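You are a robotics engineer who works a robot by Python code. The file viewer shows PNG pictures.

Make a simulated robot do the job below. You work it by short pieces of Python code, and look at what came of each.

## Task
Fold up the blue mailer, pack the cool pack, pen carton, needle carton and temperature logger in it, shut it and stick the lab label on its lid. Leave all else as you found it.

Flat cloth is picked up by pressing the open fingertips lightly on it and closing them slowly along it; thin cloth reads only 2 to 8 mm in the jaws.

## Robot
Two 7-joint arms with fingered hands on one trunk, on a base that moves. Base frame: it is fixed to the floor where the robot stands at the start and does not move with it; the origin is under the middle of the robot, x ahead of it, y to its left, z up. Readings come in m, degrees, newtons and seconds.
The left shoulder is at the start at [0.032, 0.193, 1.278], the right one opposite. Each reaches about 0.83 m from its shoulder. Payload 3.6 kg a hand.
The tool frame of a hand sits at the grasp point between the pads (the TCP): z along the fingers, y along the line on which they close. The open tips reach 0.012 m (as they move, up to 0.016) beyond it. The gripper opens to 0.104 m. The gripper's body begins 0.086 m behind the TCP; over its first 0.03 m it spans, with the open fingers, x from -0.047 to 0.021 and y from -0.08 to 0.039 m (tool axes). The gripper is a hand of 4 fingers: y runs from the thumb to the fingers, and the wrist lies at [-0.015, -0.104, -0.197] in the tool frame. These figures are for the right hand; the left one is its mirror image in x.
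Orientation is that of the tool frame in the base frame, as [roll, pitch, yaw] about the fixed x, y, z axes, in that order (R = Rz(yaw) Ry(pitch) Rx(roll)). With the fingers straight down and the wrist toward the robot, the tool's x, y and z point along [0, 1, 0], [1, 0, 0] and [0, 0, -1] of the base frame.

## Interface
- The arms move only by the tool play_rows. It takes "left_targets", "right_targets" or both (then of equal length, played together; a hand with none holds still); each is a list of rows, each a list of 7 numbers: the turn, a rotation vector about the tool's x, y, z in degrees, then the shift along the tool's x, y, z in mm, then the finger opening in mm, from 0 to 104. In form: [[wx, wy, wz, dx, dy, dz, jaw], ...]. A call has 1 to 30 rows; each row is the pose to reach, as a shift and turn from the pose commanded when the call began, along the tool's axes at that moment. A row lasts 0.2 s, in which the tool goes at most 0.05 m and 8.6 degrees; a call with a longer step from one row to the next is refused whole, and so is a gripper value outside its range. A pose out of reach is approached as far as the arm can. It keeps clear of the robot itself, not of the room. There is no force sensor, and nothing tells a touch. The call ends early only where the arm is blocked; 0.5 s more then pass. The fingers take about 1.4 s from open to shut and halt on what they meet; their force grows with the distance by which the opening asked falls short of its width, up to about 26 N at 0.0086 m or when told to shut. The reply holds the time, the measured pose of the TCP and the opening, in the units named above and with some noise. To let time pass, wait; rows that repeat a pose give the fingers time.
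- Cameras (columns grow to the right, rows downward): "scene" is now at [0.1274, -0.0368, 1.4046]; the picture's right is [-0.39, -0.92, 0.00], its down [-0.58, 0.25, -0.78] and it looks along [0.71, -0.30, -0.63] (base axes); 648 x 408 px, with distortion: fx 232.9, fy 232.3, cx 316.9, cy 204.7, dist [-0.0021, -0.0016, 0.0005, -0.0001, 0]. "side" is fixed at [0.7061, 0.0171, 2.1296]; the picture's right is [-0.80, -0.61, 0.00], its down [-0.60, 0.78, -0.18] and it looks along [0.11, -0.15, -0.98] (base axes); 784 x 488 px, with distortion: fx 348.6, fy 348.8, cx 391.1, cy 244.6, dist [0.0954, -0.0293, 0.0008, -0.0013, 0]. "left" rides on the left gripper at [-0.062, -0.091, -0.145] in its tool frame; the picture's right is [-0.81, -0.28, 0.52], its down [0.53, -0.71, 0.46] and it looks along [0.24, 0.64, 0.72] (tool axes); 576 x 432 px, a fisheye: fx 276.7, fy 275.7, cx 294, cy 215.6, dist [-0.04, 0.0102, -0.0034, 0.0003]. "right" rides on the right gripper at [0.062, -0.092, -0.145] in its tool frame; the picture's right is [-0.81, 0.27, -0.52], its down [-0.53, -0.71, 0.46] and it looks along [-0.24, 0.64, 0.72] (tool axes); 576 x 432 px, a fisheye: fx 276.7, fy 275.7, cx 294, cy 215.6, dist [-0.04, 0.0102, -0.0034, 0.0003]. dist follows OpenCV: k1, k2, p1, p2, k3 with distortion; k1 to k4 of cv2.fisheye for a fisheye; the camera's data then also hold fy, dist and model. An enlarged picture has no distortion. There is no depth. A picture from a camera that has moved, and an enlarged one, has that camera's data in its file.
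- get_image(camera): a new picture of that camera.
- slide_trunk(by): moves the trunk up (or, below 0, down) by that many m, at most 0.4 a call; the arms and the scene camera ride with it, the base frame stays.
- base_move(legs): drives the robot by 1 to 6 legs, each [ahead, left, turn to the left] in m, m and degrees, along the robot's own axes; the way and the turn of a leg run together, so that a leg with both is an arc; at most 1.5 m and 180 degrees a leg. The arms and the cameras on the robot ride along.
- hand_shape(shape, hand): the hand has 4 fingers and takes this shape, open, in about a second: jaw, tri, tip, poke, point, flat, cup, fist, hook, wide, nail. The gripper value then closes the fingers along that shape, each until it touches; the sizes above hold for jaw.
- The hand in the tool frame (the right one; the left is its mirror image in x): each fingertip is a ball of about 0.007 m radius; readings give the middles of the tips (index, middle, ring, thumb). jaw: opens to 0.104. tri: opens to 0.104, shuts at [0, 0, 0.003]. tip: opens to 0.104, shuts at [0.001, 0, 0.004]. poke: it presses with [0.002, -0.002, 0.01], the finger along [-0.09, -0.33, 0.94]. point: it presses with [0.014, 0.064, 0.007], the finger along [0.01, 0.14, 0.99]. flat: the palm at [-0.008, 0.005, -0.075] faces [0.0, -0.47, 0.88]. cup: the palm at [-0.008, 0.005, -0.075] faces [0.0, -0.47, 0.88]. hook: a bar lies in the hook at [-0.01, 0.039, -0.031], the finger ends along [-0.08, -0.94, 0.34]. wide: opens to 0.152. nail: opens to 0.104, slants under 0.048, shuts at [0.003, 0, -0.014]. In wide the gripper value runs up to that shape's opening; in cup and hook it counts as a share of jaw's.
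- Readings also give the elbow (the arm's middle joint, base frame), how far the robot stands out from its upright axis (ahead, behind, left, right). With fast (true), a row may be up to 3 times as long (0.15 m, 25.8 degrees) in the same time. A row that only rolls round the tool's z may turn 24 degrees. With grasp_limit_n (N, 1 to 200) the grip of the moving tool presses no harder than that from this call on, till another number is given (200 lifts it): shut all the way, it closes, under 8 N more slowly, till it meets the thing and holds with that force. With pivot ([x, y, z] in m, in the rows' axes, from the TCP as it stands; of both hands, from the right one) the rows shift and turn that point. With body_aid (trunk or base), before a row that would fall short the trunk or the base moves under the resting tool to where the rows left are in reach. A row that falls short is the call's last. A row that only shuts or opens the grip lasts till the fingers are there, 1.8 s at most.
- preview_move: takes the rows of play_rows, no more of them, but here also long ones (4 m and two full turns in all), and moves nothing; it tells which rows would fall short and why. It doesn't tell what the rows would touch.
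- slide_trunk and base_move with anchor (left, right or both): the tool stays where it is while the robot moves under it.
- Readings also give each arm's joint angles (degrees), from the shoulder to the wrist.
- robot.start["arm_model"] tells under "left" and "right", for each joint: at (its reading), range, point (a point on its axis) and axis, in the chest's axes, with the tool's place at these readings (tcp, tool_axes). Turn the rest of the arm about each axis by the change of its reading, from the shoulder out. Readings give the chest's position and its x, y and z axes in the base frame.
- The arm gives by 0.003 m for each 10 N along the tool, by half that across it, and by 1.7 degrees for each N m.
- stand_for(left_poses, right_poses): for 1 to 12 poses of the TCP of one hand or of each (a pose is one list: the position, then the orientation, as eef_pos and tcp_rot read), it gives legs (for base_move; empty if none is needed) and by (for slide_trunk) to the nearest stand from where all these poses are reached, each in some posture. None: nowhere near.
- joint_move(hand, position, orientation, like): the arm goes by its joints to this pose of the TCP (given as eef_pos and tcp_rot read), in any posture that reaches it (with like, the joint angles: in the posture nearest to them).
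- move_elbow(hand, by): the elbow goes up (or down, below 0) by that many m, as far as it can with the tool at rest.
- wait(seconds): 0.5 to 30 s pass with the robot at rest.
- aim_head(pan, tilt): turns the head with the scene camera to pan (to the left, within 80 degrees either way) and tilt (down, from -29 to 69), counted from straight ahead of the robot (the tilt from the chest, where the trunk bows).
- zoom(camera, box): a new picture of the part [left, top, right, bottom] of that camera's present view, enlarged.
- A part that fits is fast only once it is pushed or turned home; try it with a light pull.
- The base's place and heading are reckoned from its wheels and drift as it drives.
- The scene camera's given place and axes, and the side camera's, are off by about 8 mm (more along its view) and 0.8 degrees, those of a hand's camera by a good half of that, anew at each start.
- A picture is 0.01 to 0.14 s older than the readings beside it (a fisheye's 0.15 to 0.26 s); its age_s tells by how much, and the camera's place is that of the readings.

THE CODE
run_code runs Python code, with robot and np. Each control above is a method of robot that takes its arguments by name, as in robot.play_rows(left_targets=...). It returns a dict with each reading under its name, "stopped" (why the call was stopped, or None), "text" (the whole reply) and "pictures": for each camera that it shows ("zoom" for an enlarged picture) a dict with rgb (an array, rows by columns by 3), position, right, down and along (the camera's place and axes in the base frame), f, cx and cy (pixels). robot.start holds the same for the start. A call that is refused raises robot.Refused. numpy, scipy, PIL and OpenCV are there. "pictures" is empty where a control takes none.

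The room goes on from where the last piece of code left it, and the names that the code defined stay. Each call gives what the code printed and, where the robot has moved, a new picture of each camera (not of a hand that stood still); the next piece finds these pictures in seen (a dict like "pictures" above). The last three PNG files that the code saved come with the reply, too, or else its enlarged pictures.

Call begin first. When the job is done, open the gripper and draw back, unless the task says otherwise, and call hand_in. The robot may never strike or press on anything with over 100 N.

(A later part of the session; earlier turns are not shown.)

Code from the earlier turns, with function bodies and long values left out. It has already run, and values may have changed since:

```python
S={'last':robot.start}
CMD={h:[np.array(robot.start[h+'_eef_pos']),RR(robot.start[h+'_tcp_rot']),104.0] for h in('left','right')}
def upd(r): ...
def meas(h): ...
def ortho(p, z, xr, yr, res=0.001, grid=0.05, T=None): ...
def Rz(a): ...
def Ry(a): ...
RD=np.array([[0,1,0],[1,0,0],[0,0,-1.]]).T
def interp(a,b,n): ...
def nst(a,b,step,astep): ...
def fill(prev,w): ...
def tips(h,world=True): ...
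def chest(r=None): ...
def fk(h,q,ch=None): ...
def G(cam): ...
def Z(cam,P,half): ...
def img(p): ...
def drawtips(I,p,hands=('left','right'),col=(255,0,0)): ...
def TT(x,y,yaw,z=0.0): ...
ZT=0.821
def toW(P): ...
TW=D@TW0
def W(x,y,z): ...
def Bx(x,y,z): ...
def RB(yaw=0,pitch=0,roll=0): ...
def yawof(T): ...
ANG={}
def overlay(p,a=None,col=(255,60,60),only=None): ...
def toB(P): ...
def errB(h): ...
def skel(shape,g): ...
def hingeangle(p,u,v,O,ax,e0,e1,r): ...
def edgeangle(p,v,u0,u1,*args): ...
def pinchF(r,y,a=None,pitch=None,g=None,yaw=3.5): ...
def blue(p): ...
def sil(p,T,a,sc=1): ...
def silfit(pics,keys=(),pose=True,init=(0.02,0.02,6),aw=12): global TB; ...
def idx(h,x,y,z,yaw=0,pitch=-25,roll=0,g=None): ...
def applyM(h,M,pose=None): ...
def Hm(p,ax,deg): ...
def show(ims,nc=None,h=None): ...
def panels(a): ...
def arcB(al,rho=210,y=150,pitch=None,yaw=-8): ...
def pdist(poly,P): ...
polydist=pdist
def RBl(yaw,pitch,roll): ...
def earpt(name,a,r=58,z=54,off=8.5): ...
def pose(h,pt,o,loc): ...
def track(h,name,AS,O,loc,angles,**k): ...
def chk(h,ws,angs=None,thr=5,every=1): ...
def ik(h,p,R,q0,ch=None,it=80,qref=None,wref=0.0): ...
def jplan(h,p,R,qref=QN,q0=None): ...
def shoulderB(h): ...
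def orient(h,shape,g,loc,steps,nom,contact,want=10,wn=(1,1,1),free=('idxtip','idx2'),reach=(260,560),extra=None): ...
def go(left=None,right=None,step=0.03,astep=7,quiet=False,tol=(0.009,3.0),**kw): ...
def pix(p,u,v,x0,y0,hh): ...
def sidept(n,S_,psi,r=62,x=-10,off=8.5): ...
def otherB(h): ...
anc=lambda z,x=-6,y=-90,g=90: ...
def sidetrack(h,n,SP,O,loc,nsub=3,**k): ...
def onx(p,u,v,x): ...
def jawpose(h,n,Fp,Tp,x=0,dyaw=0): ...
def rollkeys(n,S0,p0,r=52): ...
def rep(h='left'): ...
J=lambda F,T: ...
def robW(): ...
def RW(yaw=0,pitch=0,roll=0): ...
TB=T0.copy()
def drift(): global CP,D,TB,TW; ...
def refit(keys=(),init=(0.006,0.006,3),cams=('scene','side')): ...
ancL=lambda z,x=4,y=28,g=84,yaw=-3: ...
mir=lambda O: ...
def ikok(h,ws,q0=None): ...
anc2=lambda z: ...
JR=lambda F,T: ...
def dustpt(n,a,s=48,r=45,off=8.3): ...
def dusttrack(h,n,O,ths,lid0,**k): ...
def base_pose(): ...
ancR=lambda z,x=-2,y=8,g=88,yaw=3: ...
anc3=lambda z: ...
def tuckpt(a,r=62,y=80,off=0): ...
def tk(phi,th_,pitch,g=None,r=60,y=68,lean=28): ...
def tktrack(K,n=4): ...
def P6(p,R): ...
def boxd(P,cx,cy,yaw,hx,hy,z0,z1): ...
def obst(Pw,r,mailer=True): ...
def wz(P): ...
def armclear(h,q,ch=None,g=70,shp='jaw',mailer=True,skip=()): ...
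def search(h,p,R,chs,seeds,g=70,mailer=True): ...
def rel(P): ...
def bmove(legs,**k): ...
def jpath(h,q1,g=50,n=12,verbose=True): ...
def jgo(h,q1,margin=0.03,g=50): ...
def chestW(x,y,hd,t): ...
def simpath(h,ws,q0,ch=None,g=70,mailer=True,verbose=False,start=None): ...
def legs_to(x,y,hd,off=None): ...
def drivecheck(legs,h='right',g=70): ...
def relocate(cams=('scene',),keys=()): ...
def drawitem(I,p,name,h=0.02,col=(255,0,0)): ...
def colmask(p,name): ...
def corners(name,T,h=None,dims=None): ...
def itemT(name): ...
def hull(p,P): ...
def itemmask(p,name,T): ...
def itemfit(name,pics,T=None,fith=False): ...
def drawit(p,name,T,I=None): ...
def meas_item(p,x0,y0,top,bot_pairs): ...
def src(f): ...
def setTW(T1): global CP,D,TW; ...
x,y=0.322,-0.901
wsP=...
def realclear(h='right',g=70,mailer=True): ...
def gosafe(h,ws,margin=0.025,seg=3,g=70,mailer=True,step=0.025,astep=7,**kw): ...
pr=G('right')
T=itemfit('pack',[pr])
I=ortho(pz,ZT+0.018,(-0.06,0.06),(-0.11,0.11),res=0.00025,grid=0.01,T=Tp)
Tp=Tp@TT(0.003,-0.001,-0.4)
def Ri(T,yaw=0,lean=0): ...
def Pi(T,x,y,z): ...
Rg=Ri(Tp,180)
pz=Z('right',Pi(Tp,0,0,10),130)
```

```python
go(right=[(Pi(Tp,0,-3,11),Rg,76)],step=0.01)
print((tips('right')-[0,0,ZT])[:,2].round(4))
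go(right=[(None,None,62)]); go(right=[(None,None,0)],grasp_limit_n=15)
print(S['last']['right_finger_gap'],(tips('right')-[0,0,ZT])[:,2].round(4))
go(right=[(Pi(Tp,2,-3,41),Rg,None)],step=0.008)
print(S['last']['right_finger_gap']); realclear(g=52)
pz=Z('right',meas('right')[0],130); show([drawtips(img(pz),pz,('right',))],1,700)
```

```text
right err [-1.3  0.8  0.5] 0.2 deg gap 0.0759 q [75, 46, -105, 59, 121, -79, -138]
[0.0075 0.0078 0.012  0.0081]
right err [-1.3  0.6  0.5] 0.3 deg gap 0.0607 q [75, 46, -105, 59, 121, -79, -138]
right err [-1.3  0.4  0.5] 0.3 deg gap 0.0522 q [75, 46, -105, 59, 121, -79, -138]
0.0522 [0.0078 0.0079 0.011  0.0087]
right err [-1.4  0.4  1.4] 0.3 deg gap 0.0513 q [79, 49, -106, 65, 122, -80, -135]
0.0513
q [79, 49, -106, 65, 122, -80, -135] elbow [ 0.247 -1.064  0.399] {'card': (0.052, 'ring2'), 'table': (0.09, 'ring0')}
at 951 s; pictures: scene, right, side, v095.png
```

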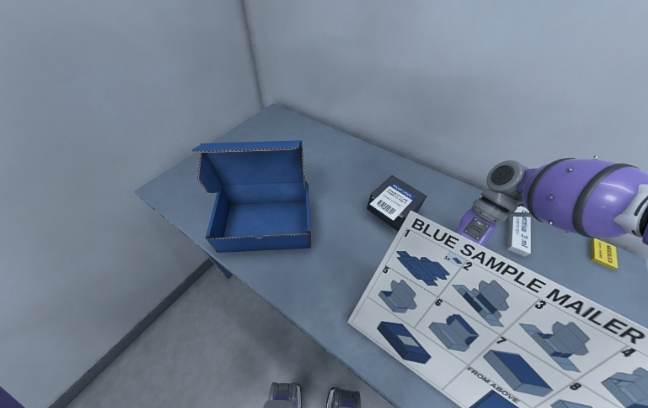

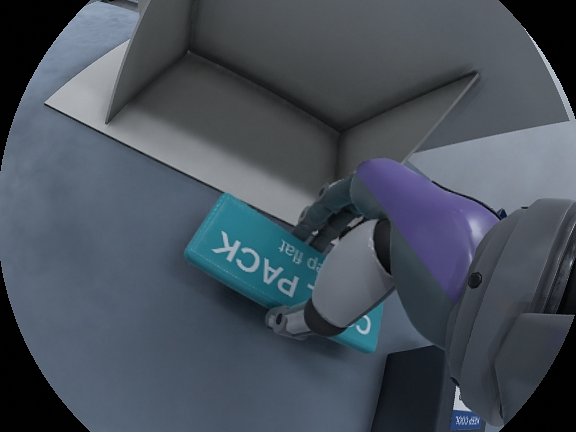

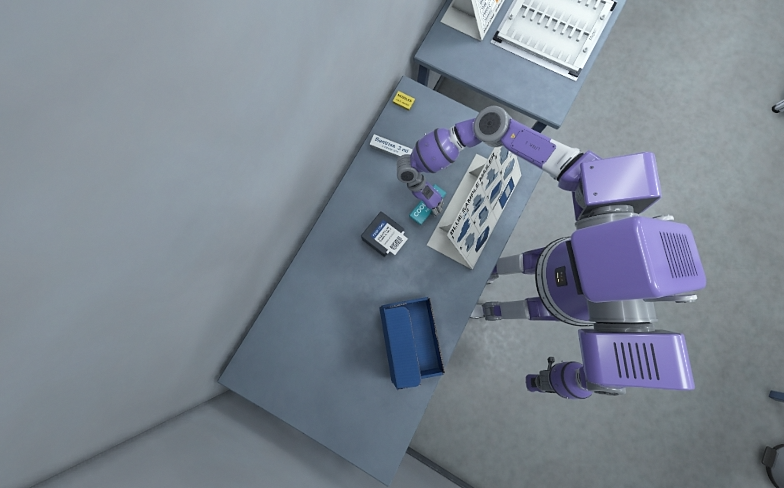

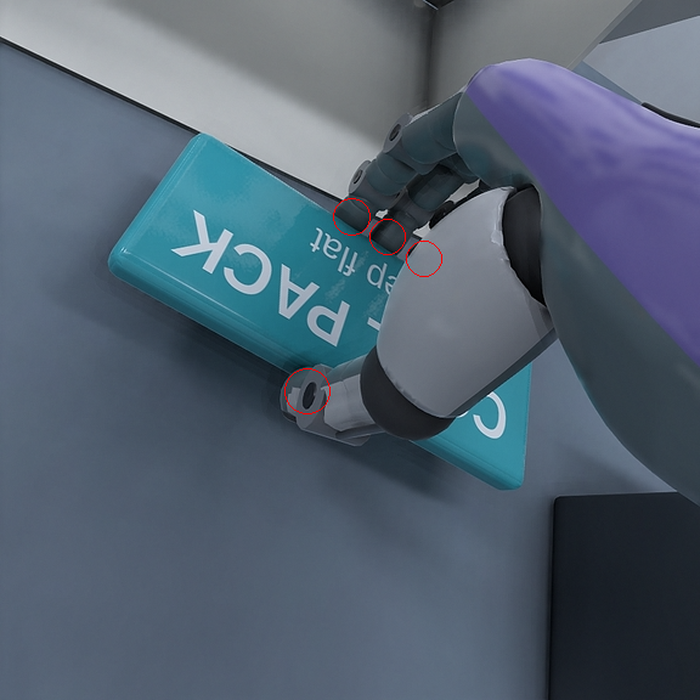

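```python
gosafe('right',[(W(x+0.02,y,ZT+0.11),RW(165),None),(W(x+0.04,y+0.01,ZT+0.19),RW(138),None),(W(x+0.04,y+0.05,ZT+0.33),RW(100),None)],g=52,step=0.02,astep=6)
print(S['last']['right_finger_gap'])
qR=S['last']['right_joint angles']
# candidate stands for placing
seeds=[[60,10,-60,80,0,-60,40],[70,20,-90,90,30,-60,60],[40,10,-30,90,0,-50,0],[80,40,-100,100,50,-60,60]]
chs=[(cx,cy,hd,t) for cx in(-0.16,-0.22) for cy in(-0.45,-0.55,-0.65) for hd in(30,45) for t in(0.025,-0.06)]
for P_,R_ in((Bx(5,0,14),RB(0,0)),(Bx(-120,0,125),RB(0,0))):
    res=search('right',P_,R_,chs,seeds,g=52,mailer=False)
    seen_=set()
    for r in res:
        if r[3] in seen_: continue
        seen_.add(r[3]); print(r)
    print()
```

```text
q [87, 54, -105, 70, 123, -85, -127] elbow [ 0.248 -1.084  0.433] {'card': (0.086, 'mid2')}
q [95, 63, -102, 78, 129, -79, -102] elbow [ 0.233 -1.127  0.466] {}
q [112, 73, -97, 98, 121, -68, -49] elbow [ 0.203 -1.171  0.506] {}
0.0512
(0.062, 'table', 'ring0', (-0.16, -0.45, 30, 0.025), [-15, 22, -17, 127, -1, -62, 21], [-0.08, -0.75, 0.21])
(0.062, 'table', 'ring0', (-0.16, -0.55, 30, 0.025), [-2, 9, -27, 117, -11, -69, 22], [-0.06, -0.76, 0.17])
(0.062, 'table', 'ring0', (-0.16, -0.55, 45, 0.025), [-12, 12, -17, 124, -13, -68, 29], [-0.03, -0.77, 0.19])
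(0.062, 'table', 'ring0', (-0.16, -0.65, 30, 0.025), [9, -4, -33, 102, -18, -69, 25], [-0.04, -0.76, 0.17])
(0.062, 'table', 'ring0', (-0.16, -0.65, 45, 0.025), [2, 1, -23, 111, -20, -72, 30], [-0.02, -0.78, 0.17])
(0.062, 'table', 'ring0', (-0.22, -0.45, 30, 0.025), [17, 53, -53, 121, 5, -58, 60], [0.05, -0.79, 0.28])
(0.062, 'table', 'ring0', (-0.22, -0.45, 45, 0.025), [-23, 25, 0, 127, 6, -58, 26], [-0.06, -0.76, 0.23])
(0.062, 'table', 'ring0', (-0.22, -0.55, 30, 0.025), [5, 11, -23, 111, -2, -68, 19], [-0.08, -0.75, 0.17])
(0.062, 'table', 'ring0', (-0.22, -0.55, 45, 0.025), [-6, 16, -11, 119, -4, -67, 26], [-0.05, -0.76, 0.18])
(0.062, 'table', 'ring0', (-0.22, -0.65, 30, 0.025), [16, -2, -28, 95, -11, -68, 22], [-0.06, -0.76, 0.18])
(0.062, 'table', 'ring0', (-0.22, -0.65, 45, 0.025), [9, 5, -18, 106, -11, -70, 27], [-0.04, -0.77, 0.17])
(0.048, 'table', 'upper', (-0.22, -0.65, 30, -0.06), [34, -4, -27, 108, -10, -84, 17], [-0.05, -0.73, 0.09])
(0.044, 'table', 'upper', (-0.22, -0.55, 30, -0.06), [24, 9, -20, 124, -1, -86, 15], [-0.06, -0.72, 0.08])
(0.036, 'table', 'upper', (-0.16, -0.65, 30, -0.06), [26, -7, -33, 114, -18, -86, 19], [-0.04, -0.74, 0.09])
(0.035, 'table', 'upper', (-0.16, -0.55, 30, -0.06), [16, 6, -26, 131, -9, -87, 17], [-0.05, -0.73, 0.08])
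(0.03, 'table', 'upper', (-0.22, -0.65, 45, -0.06), [27, 3, -16, 118, -10, -88, 22], [-0.03, -0.74, 0.08])
(0.023, 'table', 'upper', (-0.16, -0.65, 45, -0.06), [21, -2, -23, 124, -19, -89, 24], [-0.01, -0.75, 0.08])
at 958 s; pictures: scene, right, side
```

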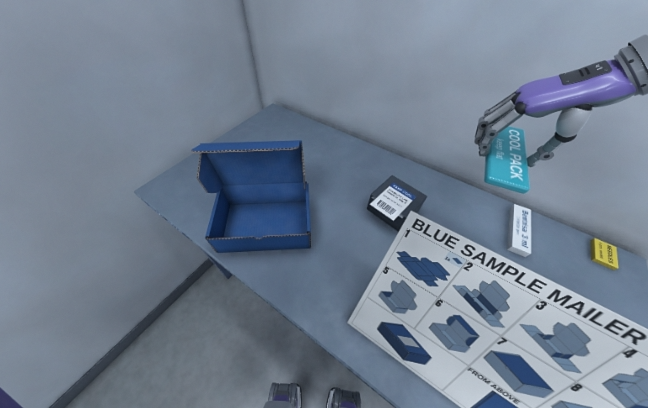

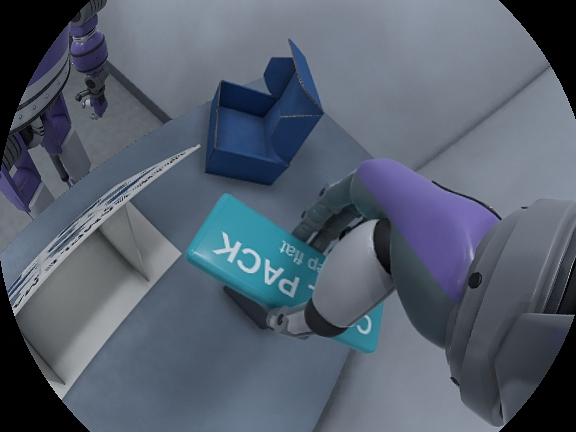

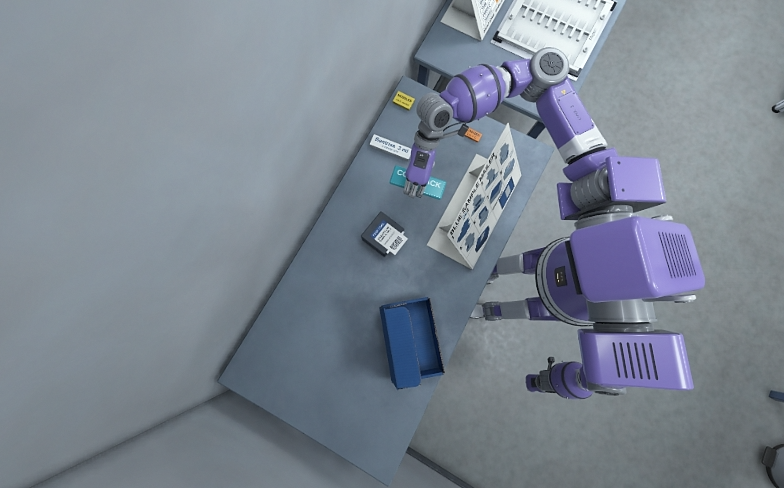

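```python
wsBox=lambda xe=5,ye=0,ze=14:[(Bx(-60,-230,335),RB(25)),(Bx(-70,-60,260),RB(8)),(Bx(-70,ye,170),RB(0)),(Bx(-50,ye,125),RB(0)),(Bx(-10,ye,100),RB(0)),(Bx(xe,ye,60),RB(0)),(Bx(xe,ye,ze),RB(0))]
c0,C0=chest(); p0,R0=meas('right')
for cs in [(-0.16,-0.82,30),(-0.2,-0.75,30),(-0.25,-0.7,30),(-0.3,-0.7,30),(-0.25,-0.62,30),(-0.3,-0.62,30),(-0.28,-0.75,35),(-0.25,-0.8,30)]:
    ch=chestW(*cs,0.025); p1,R1,_,_=fk('right',qR,ch)
    r=simpath('right',wsBox(),qR,ch=ch,g=52,mailer=False,start=(p1,R1,52))
    print(cs,toW(p1)[0].round(2),None if r is None else (r[0],r[1],r[2][1],r[2][3],r[2][-1]))
for w in wsBox():
    P,rr,nm=skel('jaw',52); Pb=toB((P*0.001)@w[1].T+w[0]); s=''
    for k,poly in panels(ANG)[0].items():
        d=polydist(poly,Pb)-rr-1
        if d.min()<25: s+=' %s:%s %d'%(k,nm[d.argmin()],d.min())
    print(toB(w[0])[0].round(),s)
```

```text
(-0.16, -0.82, 30) [ 0.36 -0.85  1.16] ((0.055, 'card', 'upper', 6), 8, [110, 10, -105, 112, 57, -73, 95], [94, -7, -115, 89, 45, -71, 105], [78, -15, -121, 56, 41, -53, 96])
(-0.2, -0.75, 30) [ 0.32 -0.78  1.16] ((0.047, 'card', 'upper', 6), 17, [109, 26, -105, 123, 53, -73, 91], [92, 8, -113, 103, 38, -73, 104], [80, 1, -118, 75, 32, -56, 99])
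(-0.25, -0.7, 30) [ 0.27 -0.73  1.16] ((0.058, 'card', 'upper', 6), 18, [109, 39, -106, 126, 53, -68, 81], [91, 21, -112, 109, 35, -70, 99], [79, 13, -115, 81, 29, -53, 95])
(-0.3, -0.7, 30) [ 0.22 -0.73  1.16] ((0.057, 'card', 'thbtip', 0), 26, [110, 41, -108, 118, 56, -61, 72], [93, 24, -112, 103, 37, -62, 92], [80, 13, -115, 72, 34, -46, 87])
(-0.25, -0.62, 30) [ 0.27 -0.65  1.16] ((0.046, 'card', 'upper', 6), 6, [107, 56, -105, 138, 51, -68, 76], [88, 36, -112, 123, 27, -73, 97], [77, 27, -114, 97, 20, -57, 96])
(-0.3, -0.62, 30) [ 0.22 -0.65  1.16] ((0.062, 'table', 'ring0', 6), 15, [108, 58, -106, 129, 55, -61, 66], [90, 39, -111, 116, 31, -64, 90], [78, 28, -113, 89, 24, -49, 90])
(-0.28, -0.75, 35) [ 0.24 -0.73  1.16] ((0.062, 'table', 'ring0', 6), 27, [109, 38, -107, 116, 55, -65, 79], [93, 20, -112, 99, 39, -65, 96], [80, 10, -115, 68, 36, -48, 90])
(-0.25, -0.8, 30) [ 0.27 -0.83  1.16] ((0.062, 'table', 'ring0', 6), 15, [111, 20, -108, 107, 58, -63, 82], [94, 3, -114, 86, 45, -62, 96], [79, -8, -118, 49, 45, -44, 84])
[ -60. -230.  335.] 
[-70. -60. 260.]  tuck:mid1 14
[-70.   0. 170.] 
[-50.   0. 125.] 
[-10.   0. 100.]  lid:mid1 24
[ 5. -0. 60.]  B:mid1 17 lid:mid1 12
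[ 5. -0. 14.]  base:midtip 0 B:mid1 13 lid:mid0 23
at 958 s; pictures: none, as the robot has not moved
```

```python
gosafe('right',[(W(0.40,-0.74,ZT+0.35),RW(85),None)],g=52,step=0.025,astep=6)
legs=legs_to(-0.27,-0.78,33); print(legs); assert drivecheck(legs,g=52)>0.04
TBw0=np.linalg.inv(TW)@TB
bmove(legs); print(S['last']['right_finger_gap'])
upd(robot.aim_head(pan=5,tilt=48))
T0=TB.copy(); refit(cams=('scene','right'),init=(0.004,0.004,1.5)); print('box moved in base frame',(TB-T0)[:2,3],yawof(TB)-yawof(T0))
show([overlay(Z('scene',Bx(0,0,80),80)),overlay(G('right'))],2,600)
```

```text
q [115, 55, -100, 88, 114, -59, -26] elbow [ 0.247 -1.087  0.531] {}
[[0, 0, np.float64(3.1049493083160655)], [np.float64(-0.07270505185902475), np.float64(0.09745220343235156), 0]]
drive worst (0.114, 'card', 'thbtip', [np.float64(-0.07270505185902475), np.float64(0.09745220343235156), 0], np.float64(1.0))
stopped None (array([-0.268, -0.78 ,  1.306]), np.float64(32.9))
0.0512
silfit W [ 0.1616 -0.4379] yaw 38.3 {}
box moved in base frame [0.0034 0.0001] 0.2280831136061252
at 963 s; pictures: scene, right, left, side, v096.png
```

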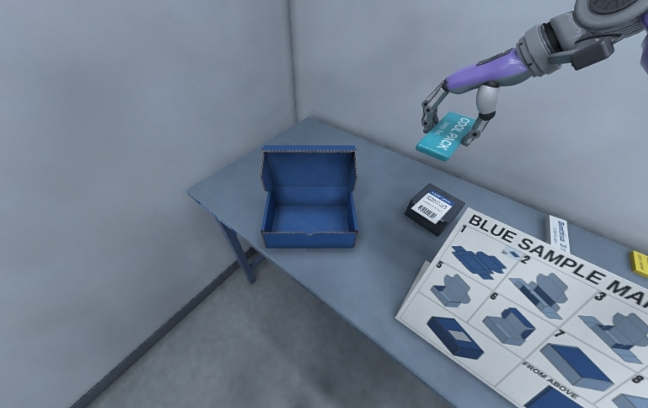

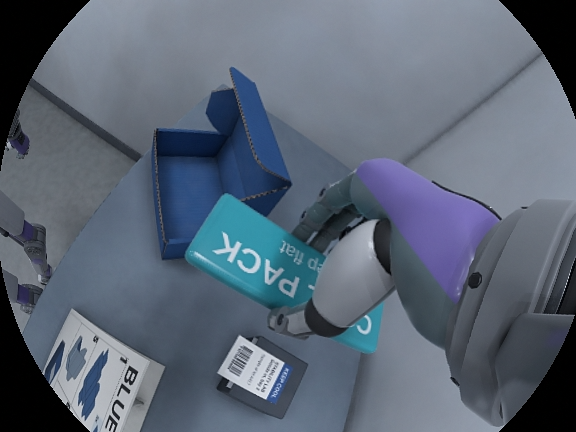

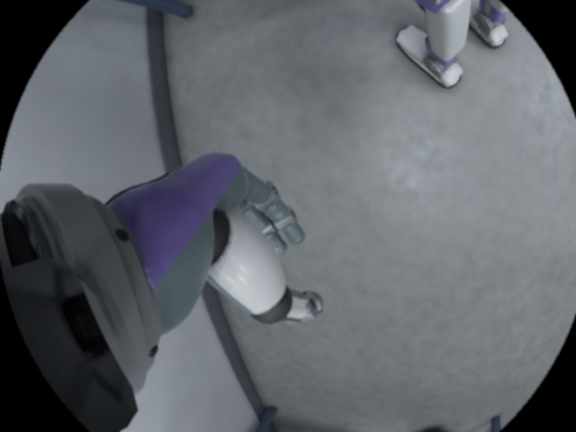

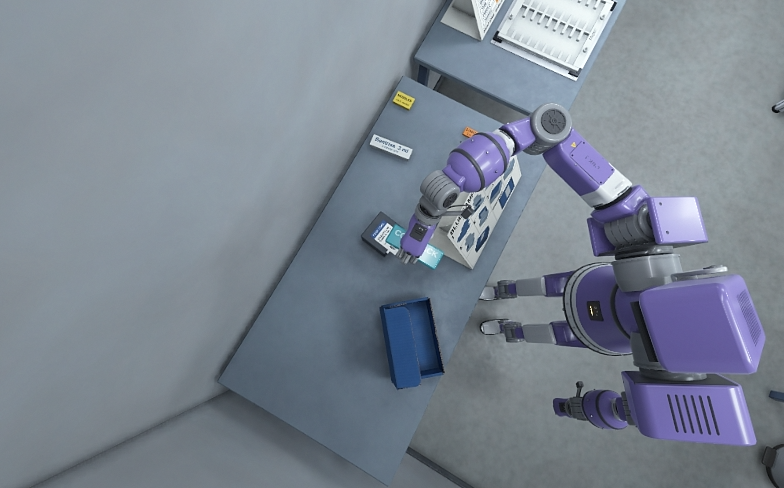

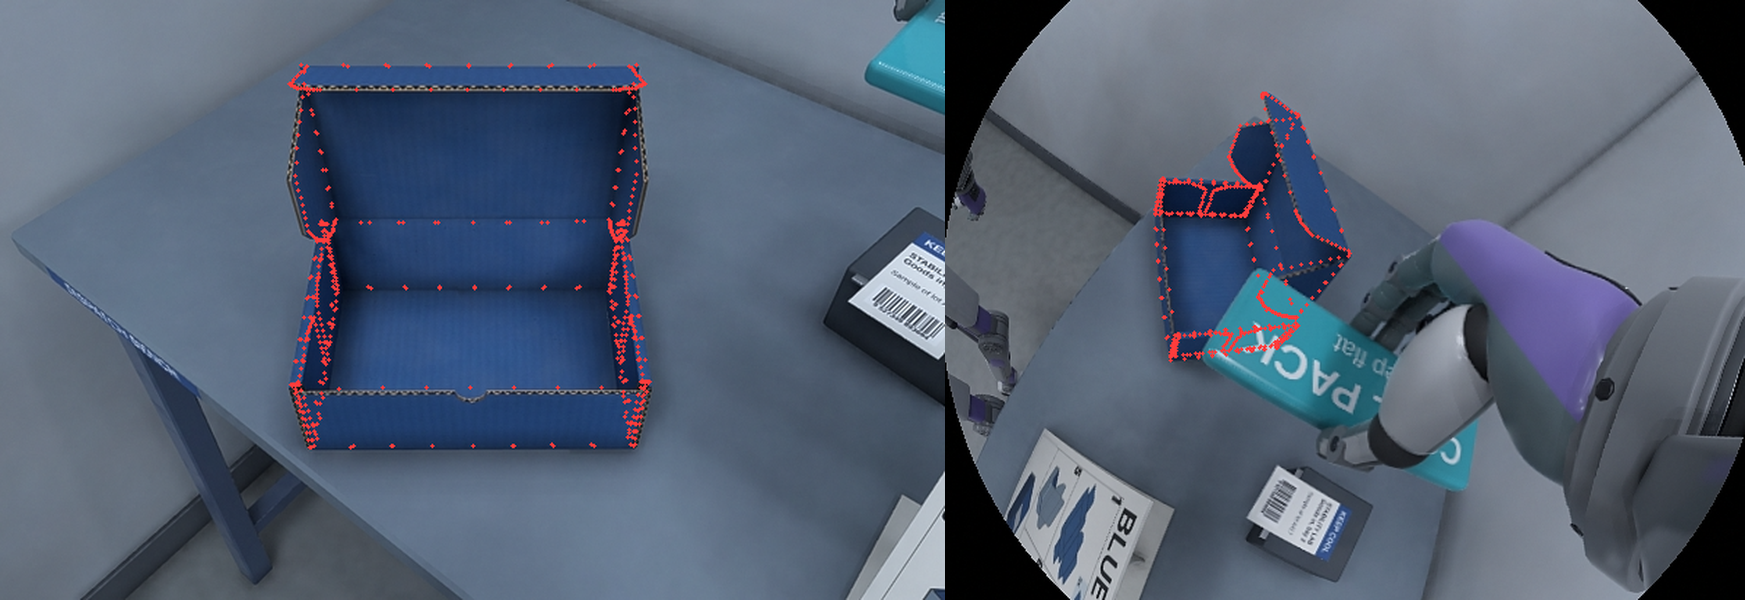

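```python
def hclear(p,R,g,h='right',shp='jaw',thr=25,a=None):
    P,rr,nm=skel(shp,g); Pb=toB((P*[1 if h=='right' else -1,1,1]*0.001)@R.T+p); s=''
    for k,poly in panels(ANG if a is None else a)[0].items():
        d=polydist(poly,Pb)-rr-1
        if d.min()<thr: s+=' %s:%s %d'%(k,nm[d.argmin()],d.min())
    return s
for lean in(0,8,12,16,20):
    for xx in(10,20,28,34):
        z=12.5+33*np.sin(np.radians(lean))
        print(lean,xx,round(z,1),'| g52',hclear(Bx(xx,0,z),RB(0,lean),52,thr=12),'| g62',hclear(Bx(xx,0,z),RB(0,lean),62,thr=12))
for lean in (0,-8,8):
    for xx in(-25,-15,10,20): print('closed',lean,xx,hclear(Bx(xx,0,15),RB(0,lean),4,thr=15))
```

```text
0 10 12.5 | g52  base:midtip -2 B:mid1 8 | g62  base:midtip -2 B:mid1 6
0 20 12.5 | g52  base:midtip -2 B:mid1 -1 lid:mid0 9 | g62  base:midtip -2 B:mid1 -3 lid:mid0 8
0 28 12.5 | g52  base:midtip -2 B:mid1 -7 lid:mid0 2 | g62  base:midtip -2 B:mid1 -7 lid:mid0 1
0 34 12.5 | g52  base:midtip -2 B:ring1 -8 lid:mid0 -1 | g62  base:midtip -2 B:mid2 -7 lid:mid0 -2
8 10 17.1 | g52  base:thbtip 0 | g62  base:thbtip -1
8 20 17.1 | g52  base:thbtip 0 B:mid1 4 | g62  base:thbtip -1 B:mid1 2 lid:mid0 11
8 28 17.1 | g52  base:thbtip 0 B:mid1 -3 lid:mid0 5 | g62  base:thbtip -1 B:mid1 -5 lid:mid0 3
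8 34 17.1 | g52  base:thbtip 0 B:mid1 -8 lid:mid0 0 | g62  base:thbtip -1 B:mid2 -7 lid:mid0 -1
12 10 19.4 | g52  base:thbtip 0 | g62  base:thbtip -1
12 20 19.4 | g52  base:thbtip 0 B:mid1 8 | g62  base:thbtip -1 B:mid2 5 lid:mid1 9
12 28 19.4 | g52  base:thbtip 0 B:mid1 0 lid:mid1 6 | g62  base:thbtip -1 B:mid2 -2 lid:mid1 4
12 34 19.4 | g52  base:thbtip 0 B:mid1 -5 lid:mid0 2 | g62  base:thbtip -1 B:mid2 -8 lid:mid0 0
16 10 21.6 | g52  base:thbtip 0 | g62  base:thbtip -1
16 20 21.6 | g52  base:thbtip 0 B:mid2 11 | g62  base:thbtip -1 B:mid2 7 lid:mid1 11
16 28 21.6 | g52  base:thbtip 0 B:mid2 3 lid:mid1 6 | g62  base:thbtip -1 B:mid2 0 lid:mid1 3
16 34 21.6 | g52  base:thbtip 0 B:mid2 -2 lid:mid1 1 | g62  base:thbtip -1 B:mid2 -6 lid:mid1 -1
20 10 23.8 | g52  base:thbtip 0 | g62  base:thbtip -2
20 20 23.8 | g52  base:thbtip 0 | g62  base:thbtip -2 B:mid2 9
20 28 23.8 | g52  base:thbtip 0 B:mid2 5 lid:mid1 8 | g62  base:thbtip -2 B:mid2 1 lid:mid1 6
20 34 23.8 | g52  base:thbtip 0 B:mid2 0 lid:mid1 2 | g62  base:thbtip -2 B:mid2 -4 lid:mid1 0
closed 0 -25  base:midtip 0 F:thb0 8
closed 0 -15  base:midtip 0
closed 0 10  base:midtip 0
closed 0 20  base:midtip 0 B:mid1 9
closed -8 -25  base:midtip 0
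closed -8 -15  base:midtip 0
closed -8 10  base:midtip 0 B:mid1 14
closed -8 20  base:midtip 0 B:mid1 4 lid:mid0 6
closed 8 -25  base:thbtip 0 F:thb0 0
closed 8 -15  base:thbtip 0 F:thb0 9
closed 8 10  base:thbtip 0
closed 8 20  base:thbtip 0
at 963 s; pictures: none, as the robot has not moved
```

```python
ws=[(Bx(-10,-260,345),RB(28)),(Bx(-75,-120,320),RB(12)),(Bx(-80,-30,250),RB(3)),(Bx(-72,0,170),RB(0)),(Bx(-45,0,125),RB(0,2))]
r=simpath('right',ws,S['last']['right_joint angles'],g=52,mailer=False,start=tuple(CMD['right'])); print(r)
cur=tuple(CMD['right'])
for w in ws:
    for s in interp(cur,(w[0],w[1],52),4): 
        t=hclear(s[0],s[1],52,thr=20)
        if t: print(toB(s[0])[0].round(),t)
    cur=(w[0],w[1],52)
assert r and r[0][0]>0.035
gosafe('right',[(w[0],w[1],None) for w in ws],g=52,mailer=False,astep=6)
print(S['last']['right_finger_gap'])
show([overlay(Z('scene',Bx(0,0,80),80)),overlay(G('right'))],2,600)
```

```text
((0.12, 'card', 'thbtip', 0), 28, [[118, 51, -106, 88, 100, -52, 2], [123, 39, -112, 114, 70, -57, 66], [114, 21, -113, 110, 57, -65, 93], [104, 12, -117, 100, 48, -65, 100], [98, 9, -119, 91, 42, -60, 101]])
[-78. -22. 230.]  tuck:mid1 16
q [116, 51, -104, 87, 100, -52, 2] elbow [ 0.153 -1.005  0.54 ] {}
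q [123, 40, -112, 114, 69, -58, 66] elbow [ 0.153 -0.95   0.573] {}
q [112, 21, -112, 109, 57, -66, 91] elbow [ 0.149 -0.846  0.541] {}
q [103, 13, -116, 100, 48, -65, 100] elbow [ 0.138 -0.798  0.489] {}
q [95, 11, -115, 91, 41, -62, 98] elbow [ 0.132 -0.791  0.445] {}
0.0512
at 974 s; pictures: scene, right, side, v097.png
```

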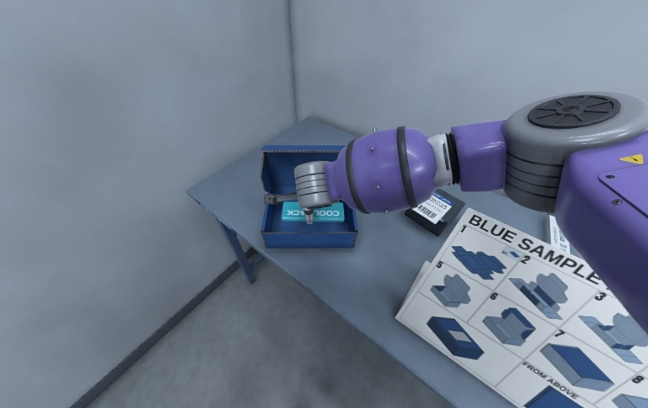

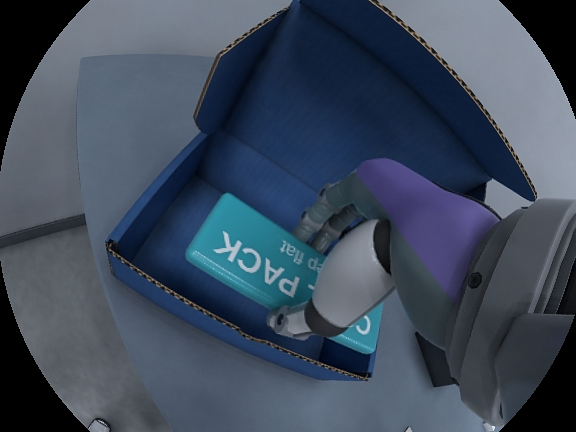

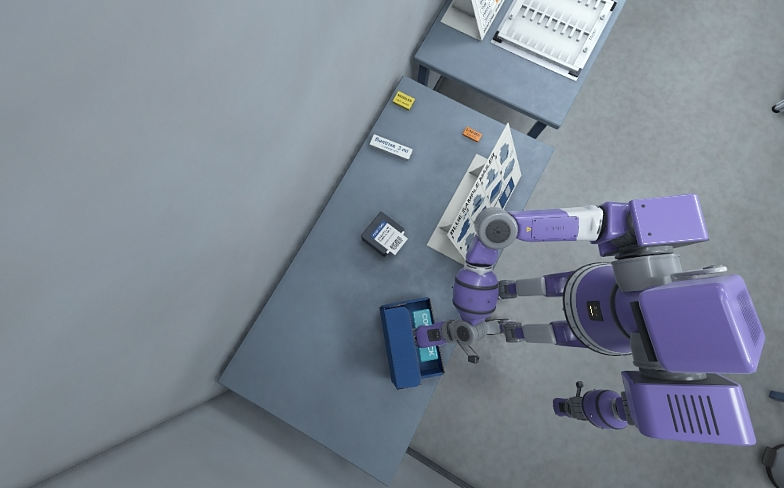

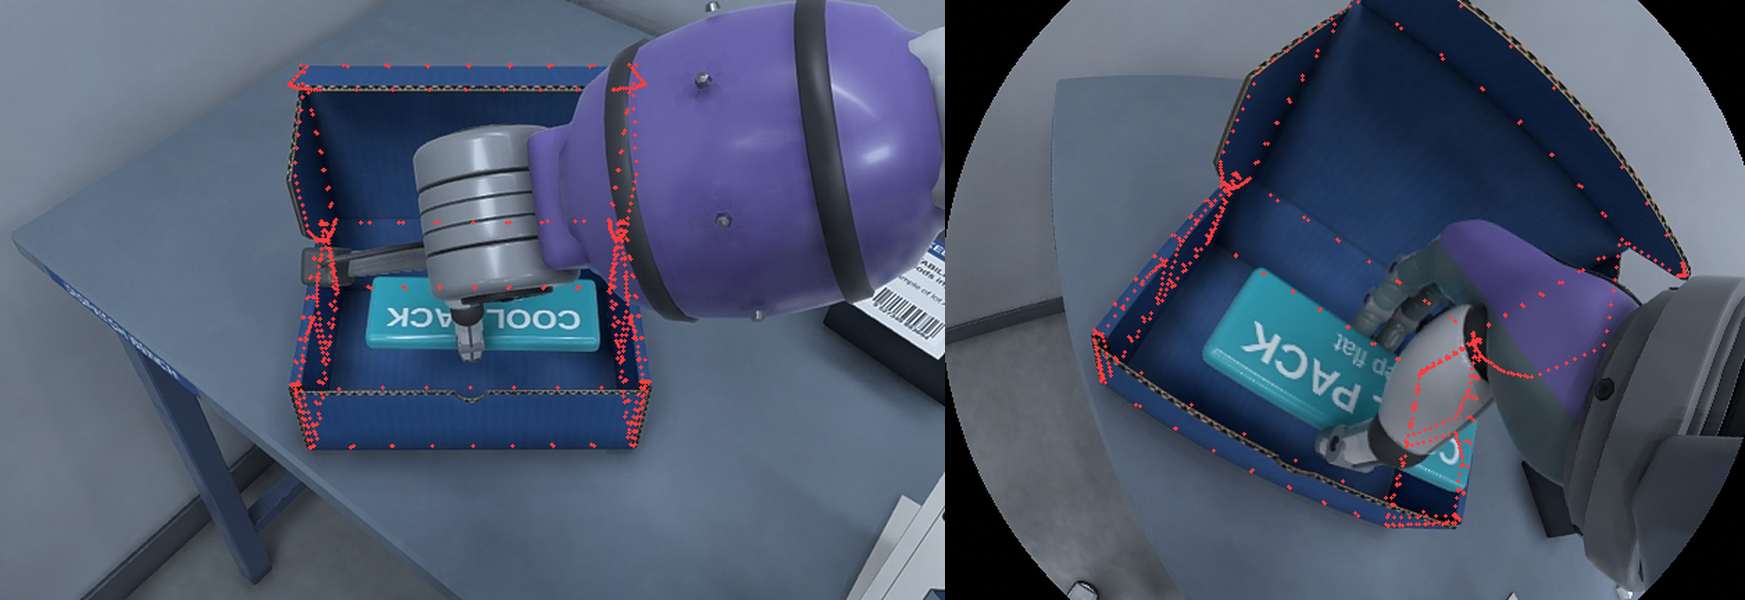

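```python
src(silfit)
T0=TB.copy(); pr=G('right')
silfit([pr],init=(0.005,0.005,1.5)); print('B shift',(np.linalg.inv(T0)@TB)[:2,3].round(4),yawof(TB)-yawof(T0))
show([overlay(pr)],1,860)
```

```text
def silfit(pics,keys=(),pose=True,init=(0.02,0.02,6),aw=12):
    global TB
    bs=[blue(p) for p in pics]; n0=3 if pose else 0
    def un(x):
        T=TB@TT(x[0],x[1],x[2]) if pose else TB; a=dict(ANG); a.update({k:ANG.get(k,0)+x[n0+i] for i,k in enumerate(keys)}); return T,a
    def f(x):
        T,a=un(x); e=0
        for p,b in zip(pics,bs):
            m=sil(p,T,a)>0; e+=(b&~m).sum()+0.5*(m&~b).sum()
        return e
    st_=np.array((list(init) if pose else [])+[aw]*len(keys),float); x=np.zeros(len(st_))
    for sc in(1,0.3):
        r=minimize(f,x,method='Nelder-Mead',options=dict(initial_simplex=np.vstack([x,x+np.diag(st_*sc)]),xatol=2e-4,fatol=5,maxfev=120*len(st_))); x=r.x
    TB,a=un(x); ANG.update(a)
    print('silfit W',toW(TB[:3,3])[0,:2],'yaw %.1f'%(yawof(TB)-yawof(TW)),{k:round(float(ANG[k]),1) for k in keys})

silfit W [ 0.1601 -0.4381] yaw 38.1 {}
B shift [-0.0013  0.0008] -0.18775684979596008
at 974 s; pictures: v098.png
```

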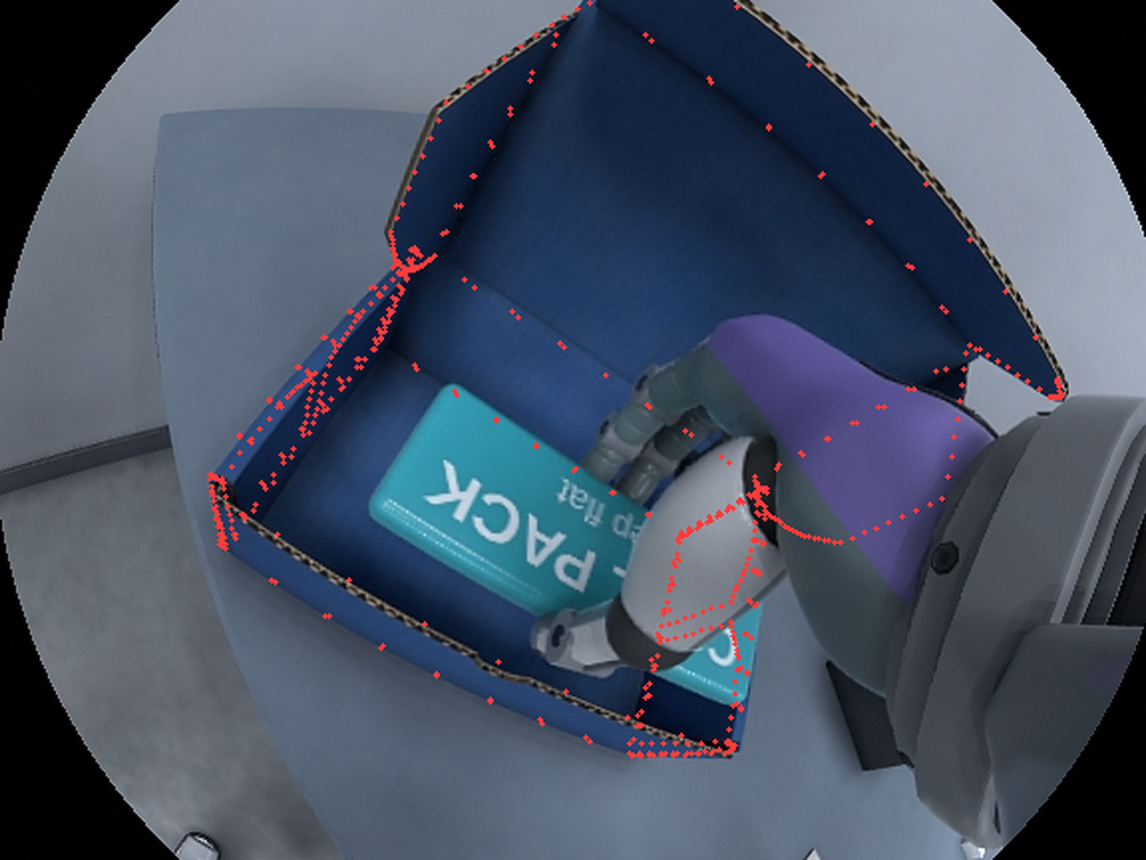

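```python
gosafe('right',[(Bx(-10,5,100),RB(0,4),None),(Bx(12,5,60),RB(0,5),None),(Bx(14,5,25),RB(0,5),None)],g=52,mailer=False,step=0.015)
for z in(20,17.5,15.5):
    go(right=[(Bx(14,5,z),RB(0,5),None)],step=0.005); print(toB(tips('right')).round(1).tolist())
pz=G('right'); show([overlay(pz)],1,700)
```

```text
q [91, 7, -115, 79, 39, -57, 95] elbow [ 0.119 -0.774  0.422] {}
q [85, 3, -116, 67, 35, -51, 93] elbow [ 0.101 -0.762  0.391] {}
q [81, 0, -118, 59, 33, -46, 94] elbow [ 0.086 -0.754  0.368] {'table': (0.075, 'ring0')}
right err [ 1.  -0.2  0.8] 0.3 deg gap 0.0511 q [80, 0, -118, 58, 33, -46, 94]
[[48.7, 10.8, 20.4], [48.5, -6.8, 20.4], [47.9, -21.6, 23.1], [-19.3, 5.7, 15.0]]
right err [ 3.7  1.1 -0.3] 0.3 deg gap 0.0509 q [80, 0, -118, 57, 33, -46, 94]
[[51.4, 12.1, 16.8], [51.2, -5.5, 16.8], [50.6, -20.3, 19.5], [-16.6, 7.1, 11.4]]
right err [3.9 1.3 1.3] 0.3 deg gap 0.0509 q [80, 0, -117, 57, 33, -45, 94]
[[51.6, 12.3, 16.4], [51.4, -5.3, 16.4], [50.7, -20.1, 19.1], [-16.4, 7.2, 11.0]]
at 979 s; pictures: scene, right, side, v099.png
```

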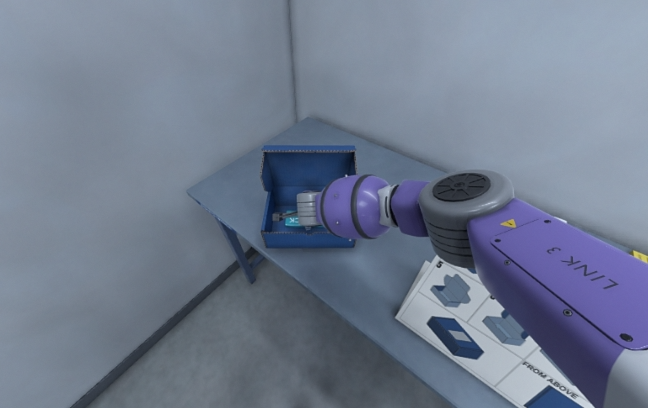

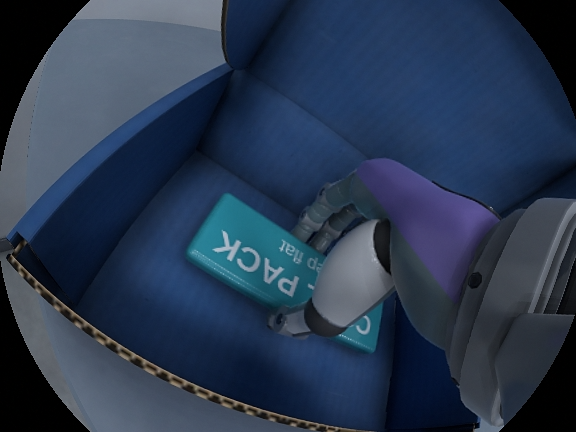

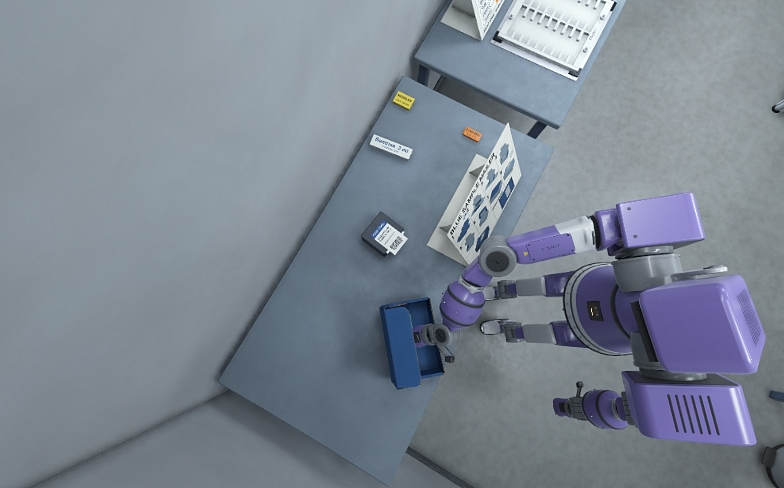

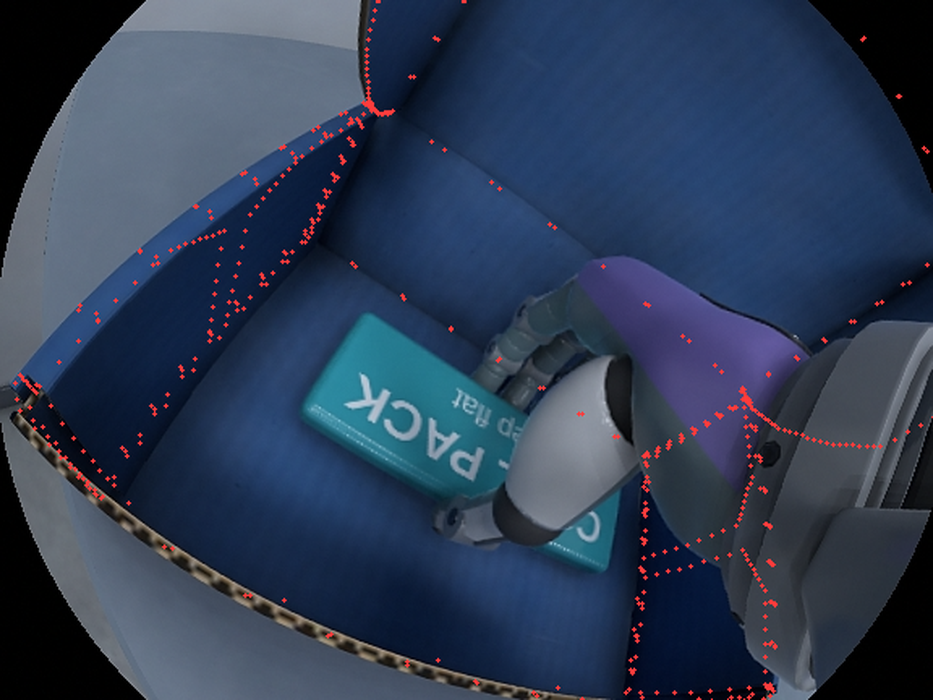

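```python
go(right=[(Bx(12,5,17),RB(0,5),61)],step=0.005); go(right=[(None,None,62)])
go(right=[(Bx(11,5,45),RB(0,4),62),(Bx(-5,5,60),RB(0,0),62)],step=0.012)
pr=G('right'); I=ortho(pr,ZT+0.018,(-0.09,0.09),(-0.13,0.13),res=0.0003,grid=0.02,T=TB); show([I],1)
```

```text
right err [ 2.5 -0.4 -1. ] 0.2 deg gap 0.0555 q [80, 0, -117, 58, 33, -46, 94]
right err [ 2.3 -0.3 -0.8] 0.3 deg gap 0.0632 q [80, 0, -117, 58, 33, -46, 94]
right err [ 2.7  0.7 -1.2] 0.4 deg gap 0.0625 q [86, 4, -116, 69, 43, -51, 90]
at 982 s; pictures: scene, right, side, v100.png
```

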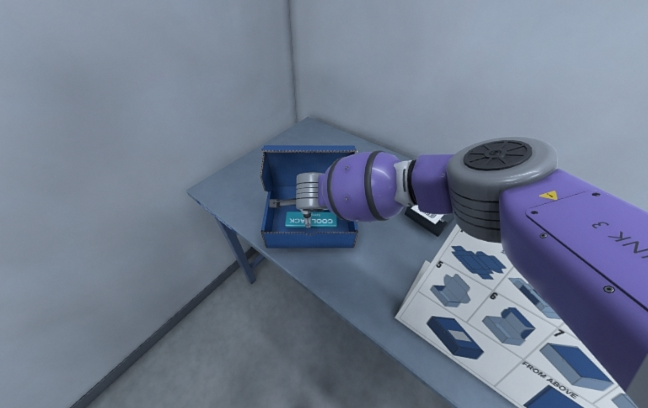

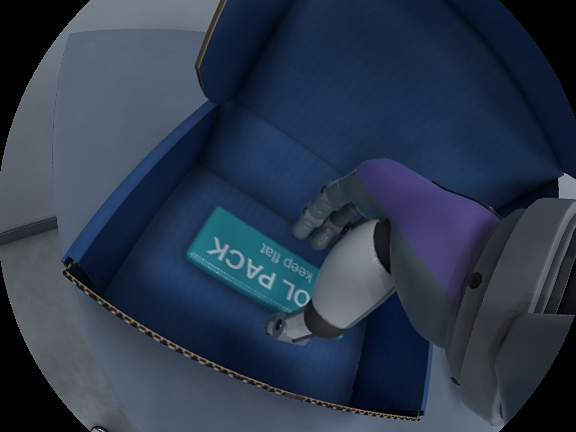

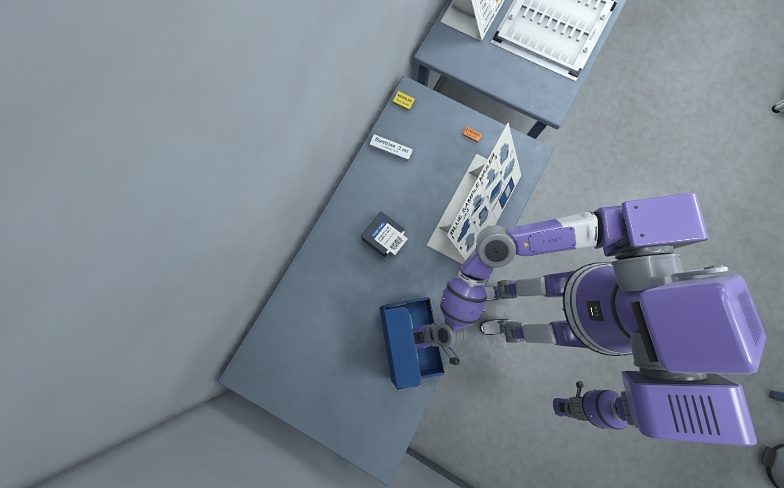

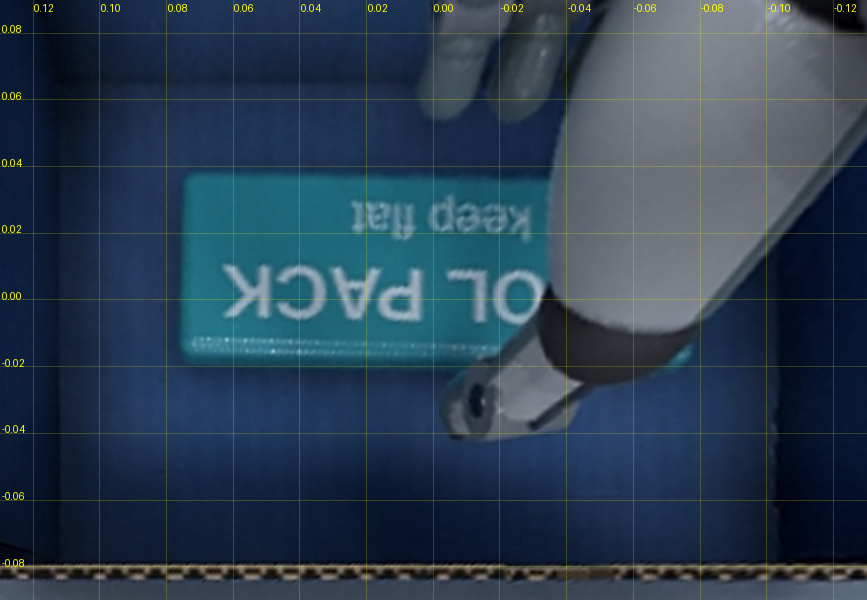

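```python
ws=[(Bx(-10,10,55),RB(0,-3),4),(Bx(-33,10,45),RB(0,-12),4),(Bx(-33,10,17),RB(0,-12),4),(Bx(-15,10,16.5),RB(0,-3),4),(Bx(6,10,16.5),RB(0,0),4)]
for w in ws: print(toB(w[0])[0].round(),hclear(w[0],w[1],4))
print(simpath('right',ws,S['last']['right_joint angles'],g=4,mailer=False))
go(right=[(None,None,4)])
gosafe('right',ws[:3],g=4,mailer=False,step=0.012); print(errB('right'))
gosafe('right',ws[3:],g=4,mailer=False,step=0.006); print(errB('right'),toB(tips('right')).round(1).tolist())
gosafe('right',[(Bx(-2,10,20),RB(0,0),4),(Bx(-15,10,70),RB(0,0),4),(Bx(-50,5,130),RB(0,0),4)],g=4,mailer=False)
pr=G('right'); I=ortho(pr,ZT+0.018,(-0.09,0.09),(-0.13,0.13),res=0.0003,grid=0.02,T=TB); show([I,overlay(pr)],2,600)
```

```text
[-10.  10.  55.] 
[-33.  10.  45.]  F:thb1 19
[-33.  10.  17.]  base:midtip 0 F:thb1 15
[-15.  10.  16.]  base:midtip 1 F:thb0 22
[ 6. 10. 16.]  base:midtip 1 B:mid1 23
((0.054, 'table', 'ring0', 2), 21, [[86, 3, -116, 67, 48, -51, 86], [86, 2, -115, 64, 60, -52, 76], [82, 0, -116, 59, 59, -49, 75], [82, 0, -119, 61, 46, -47, 88], [81, -2, -119, 56, 43, -45, 88]])
right err [ 2.6  1.1 -1.4] 0.3 deg gap 0.0043 q [86, 4, -116, 69, 43, -51, 90]
q [86, 2, -116, 66, 48, -51, 85] elbow [ 0.099 -0.757  0.397] {}
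q [85, 2, -113, 63, 59, -52, 75] elbow [ 0.097 -0.755  0.393] {'table': (0.082, 'ring0')}
q [82, 0, -115, 58, 59, -49, 75] elbow [ 0.084 -0.75   0.379] {'table': (0.058, 'ring0')}
[ 3.4 -0.8  3.9]
q [82, 0, -117, 61, 45, -48, 87] elbow [ 0.085 -0.753  0.375] {'table': (0.064, 'ring0')}
q [80, -1, -117, 56, 42, -45, 87] elbow [ 0.079 -0.746  0.37 ] {'table': (0.065, 'ring0')}
[0.8 0.5 1.3] [[16.1, 16.2, 13.1], [16.2, -0.5, 14.0], [16.5, -17.0, 17.6], [-3.4, 10.2, 14.7]]
q [81, 0, -117, 59, 41, -47, 88] elbow [ 0.084 -0.751  0.371] {'table': (0.066, 'ring0')}
q [87, 5, -114, 73, 41, -54, 90] elbow [ 0.107 -0.767  0.402] {}
q [94, 11, -112, 91, 43, -64, 95] elbow [ 0.131 -0.792  0.442] {}
at 994 s; pictures: scene, right, side, v101.png
```

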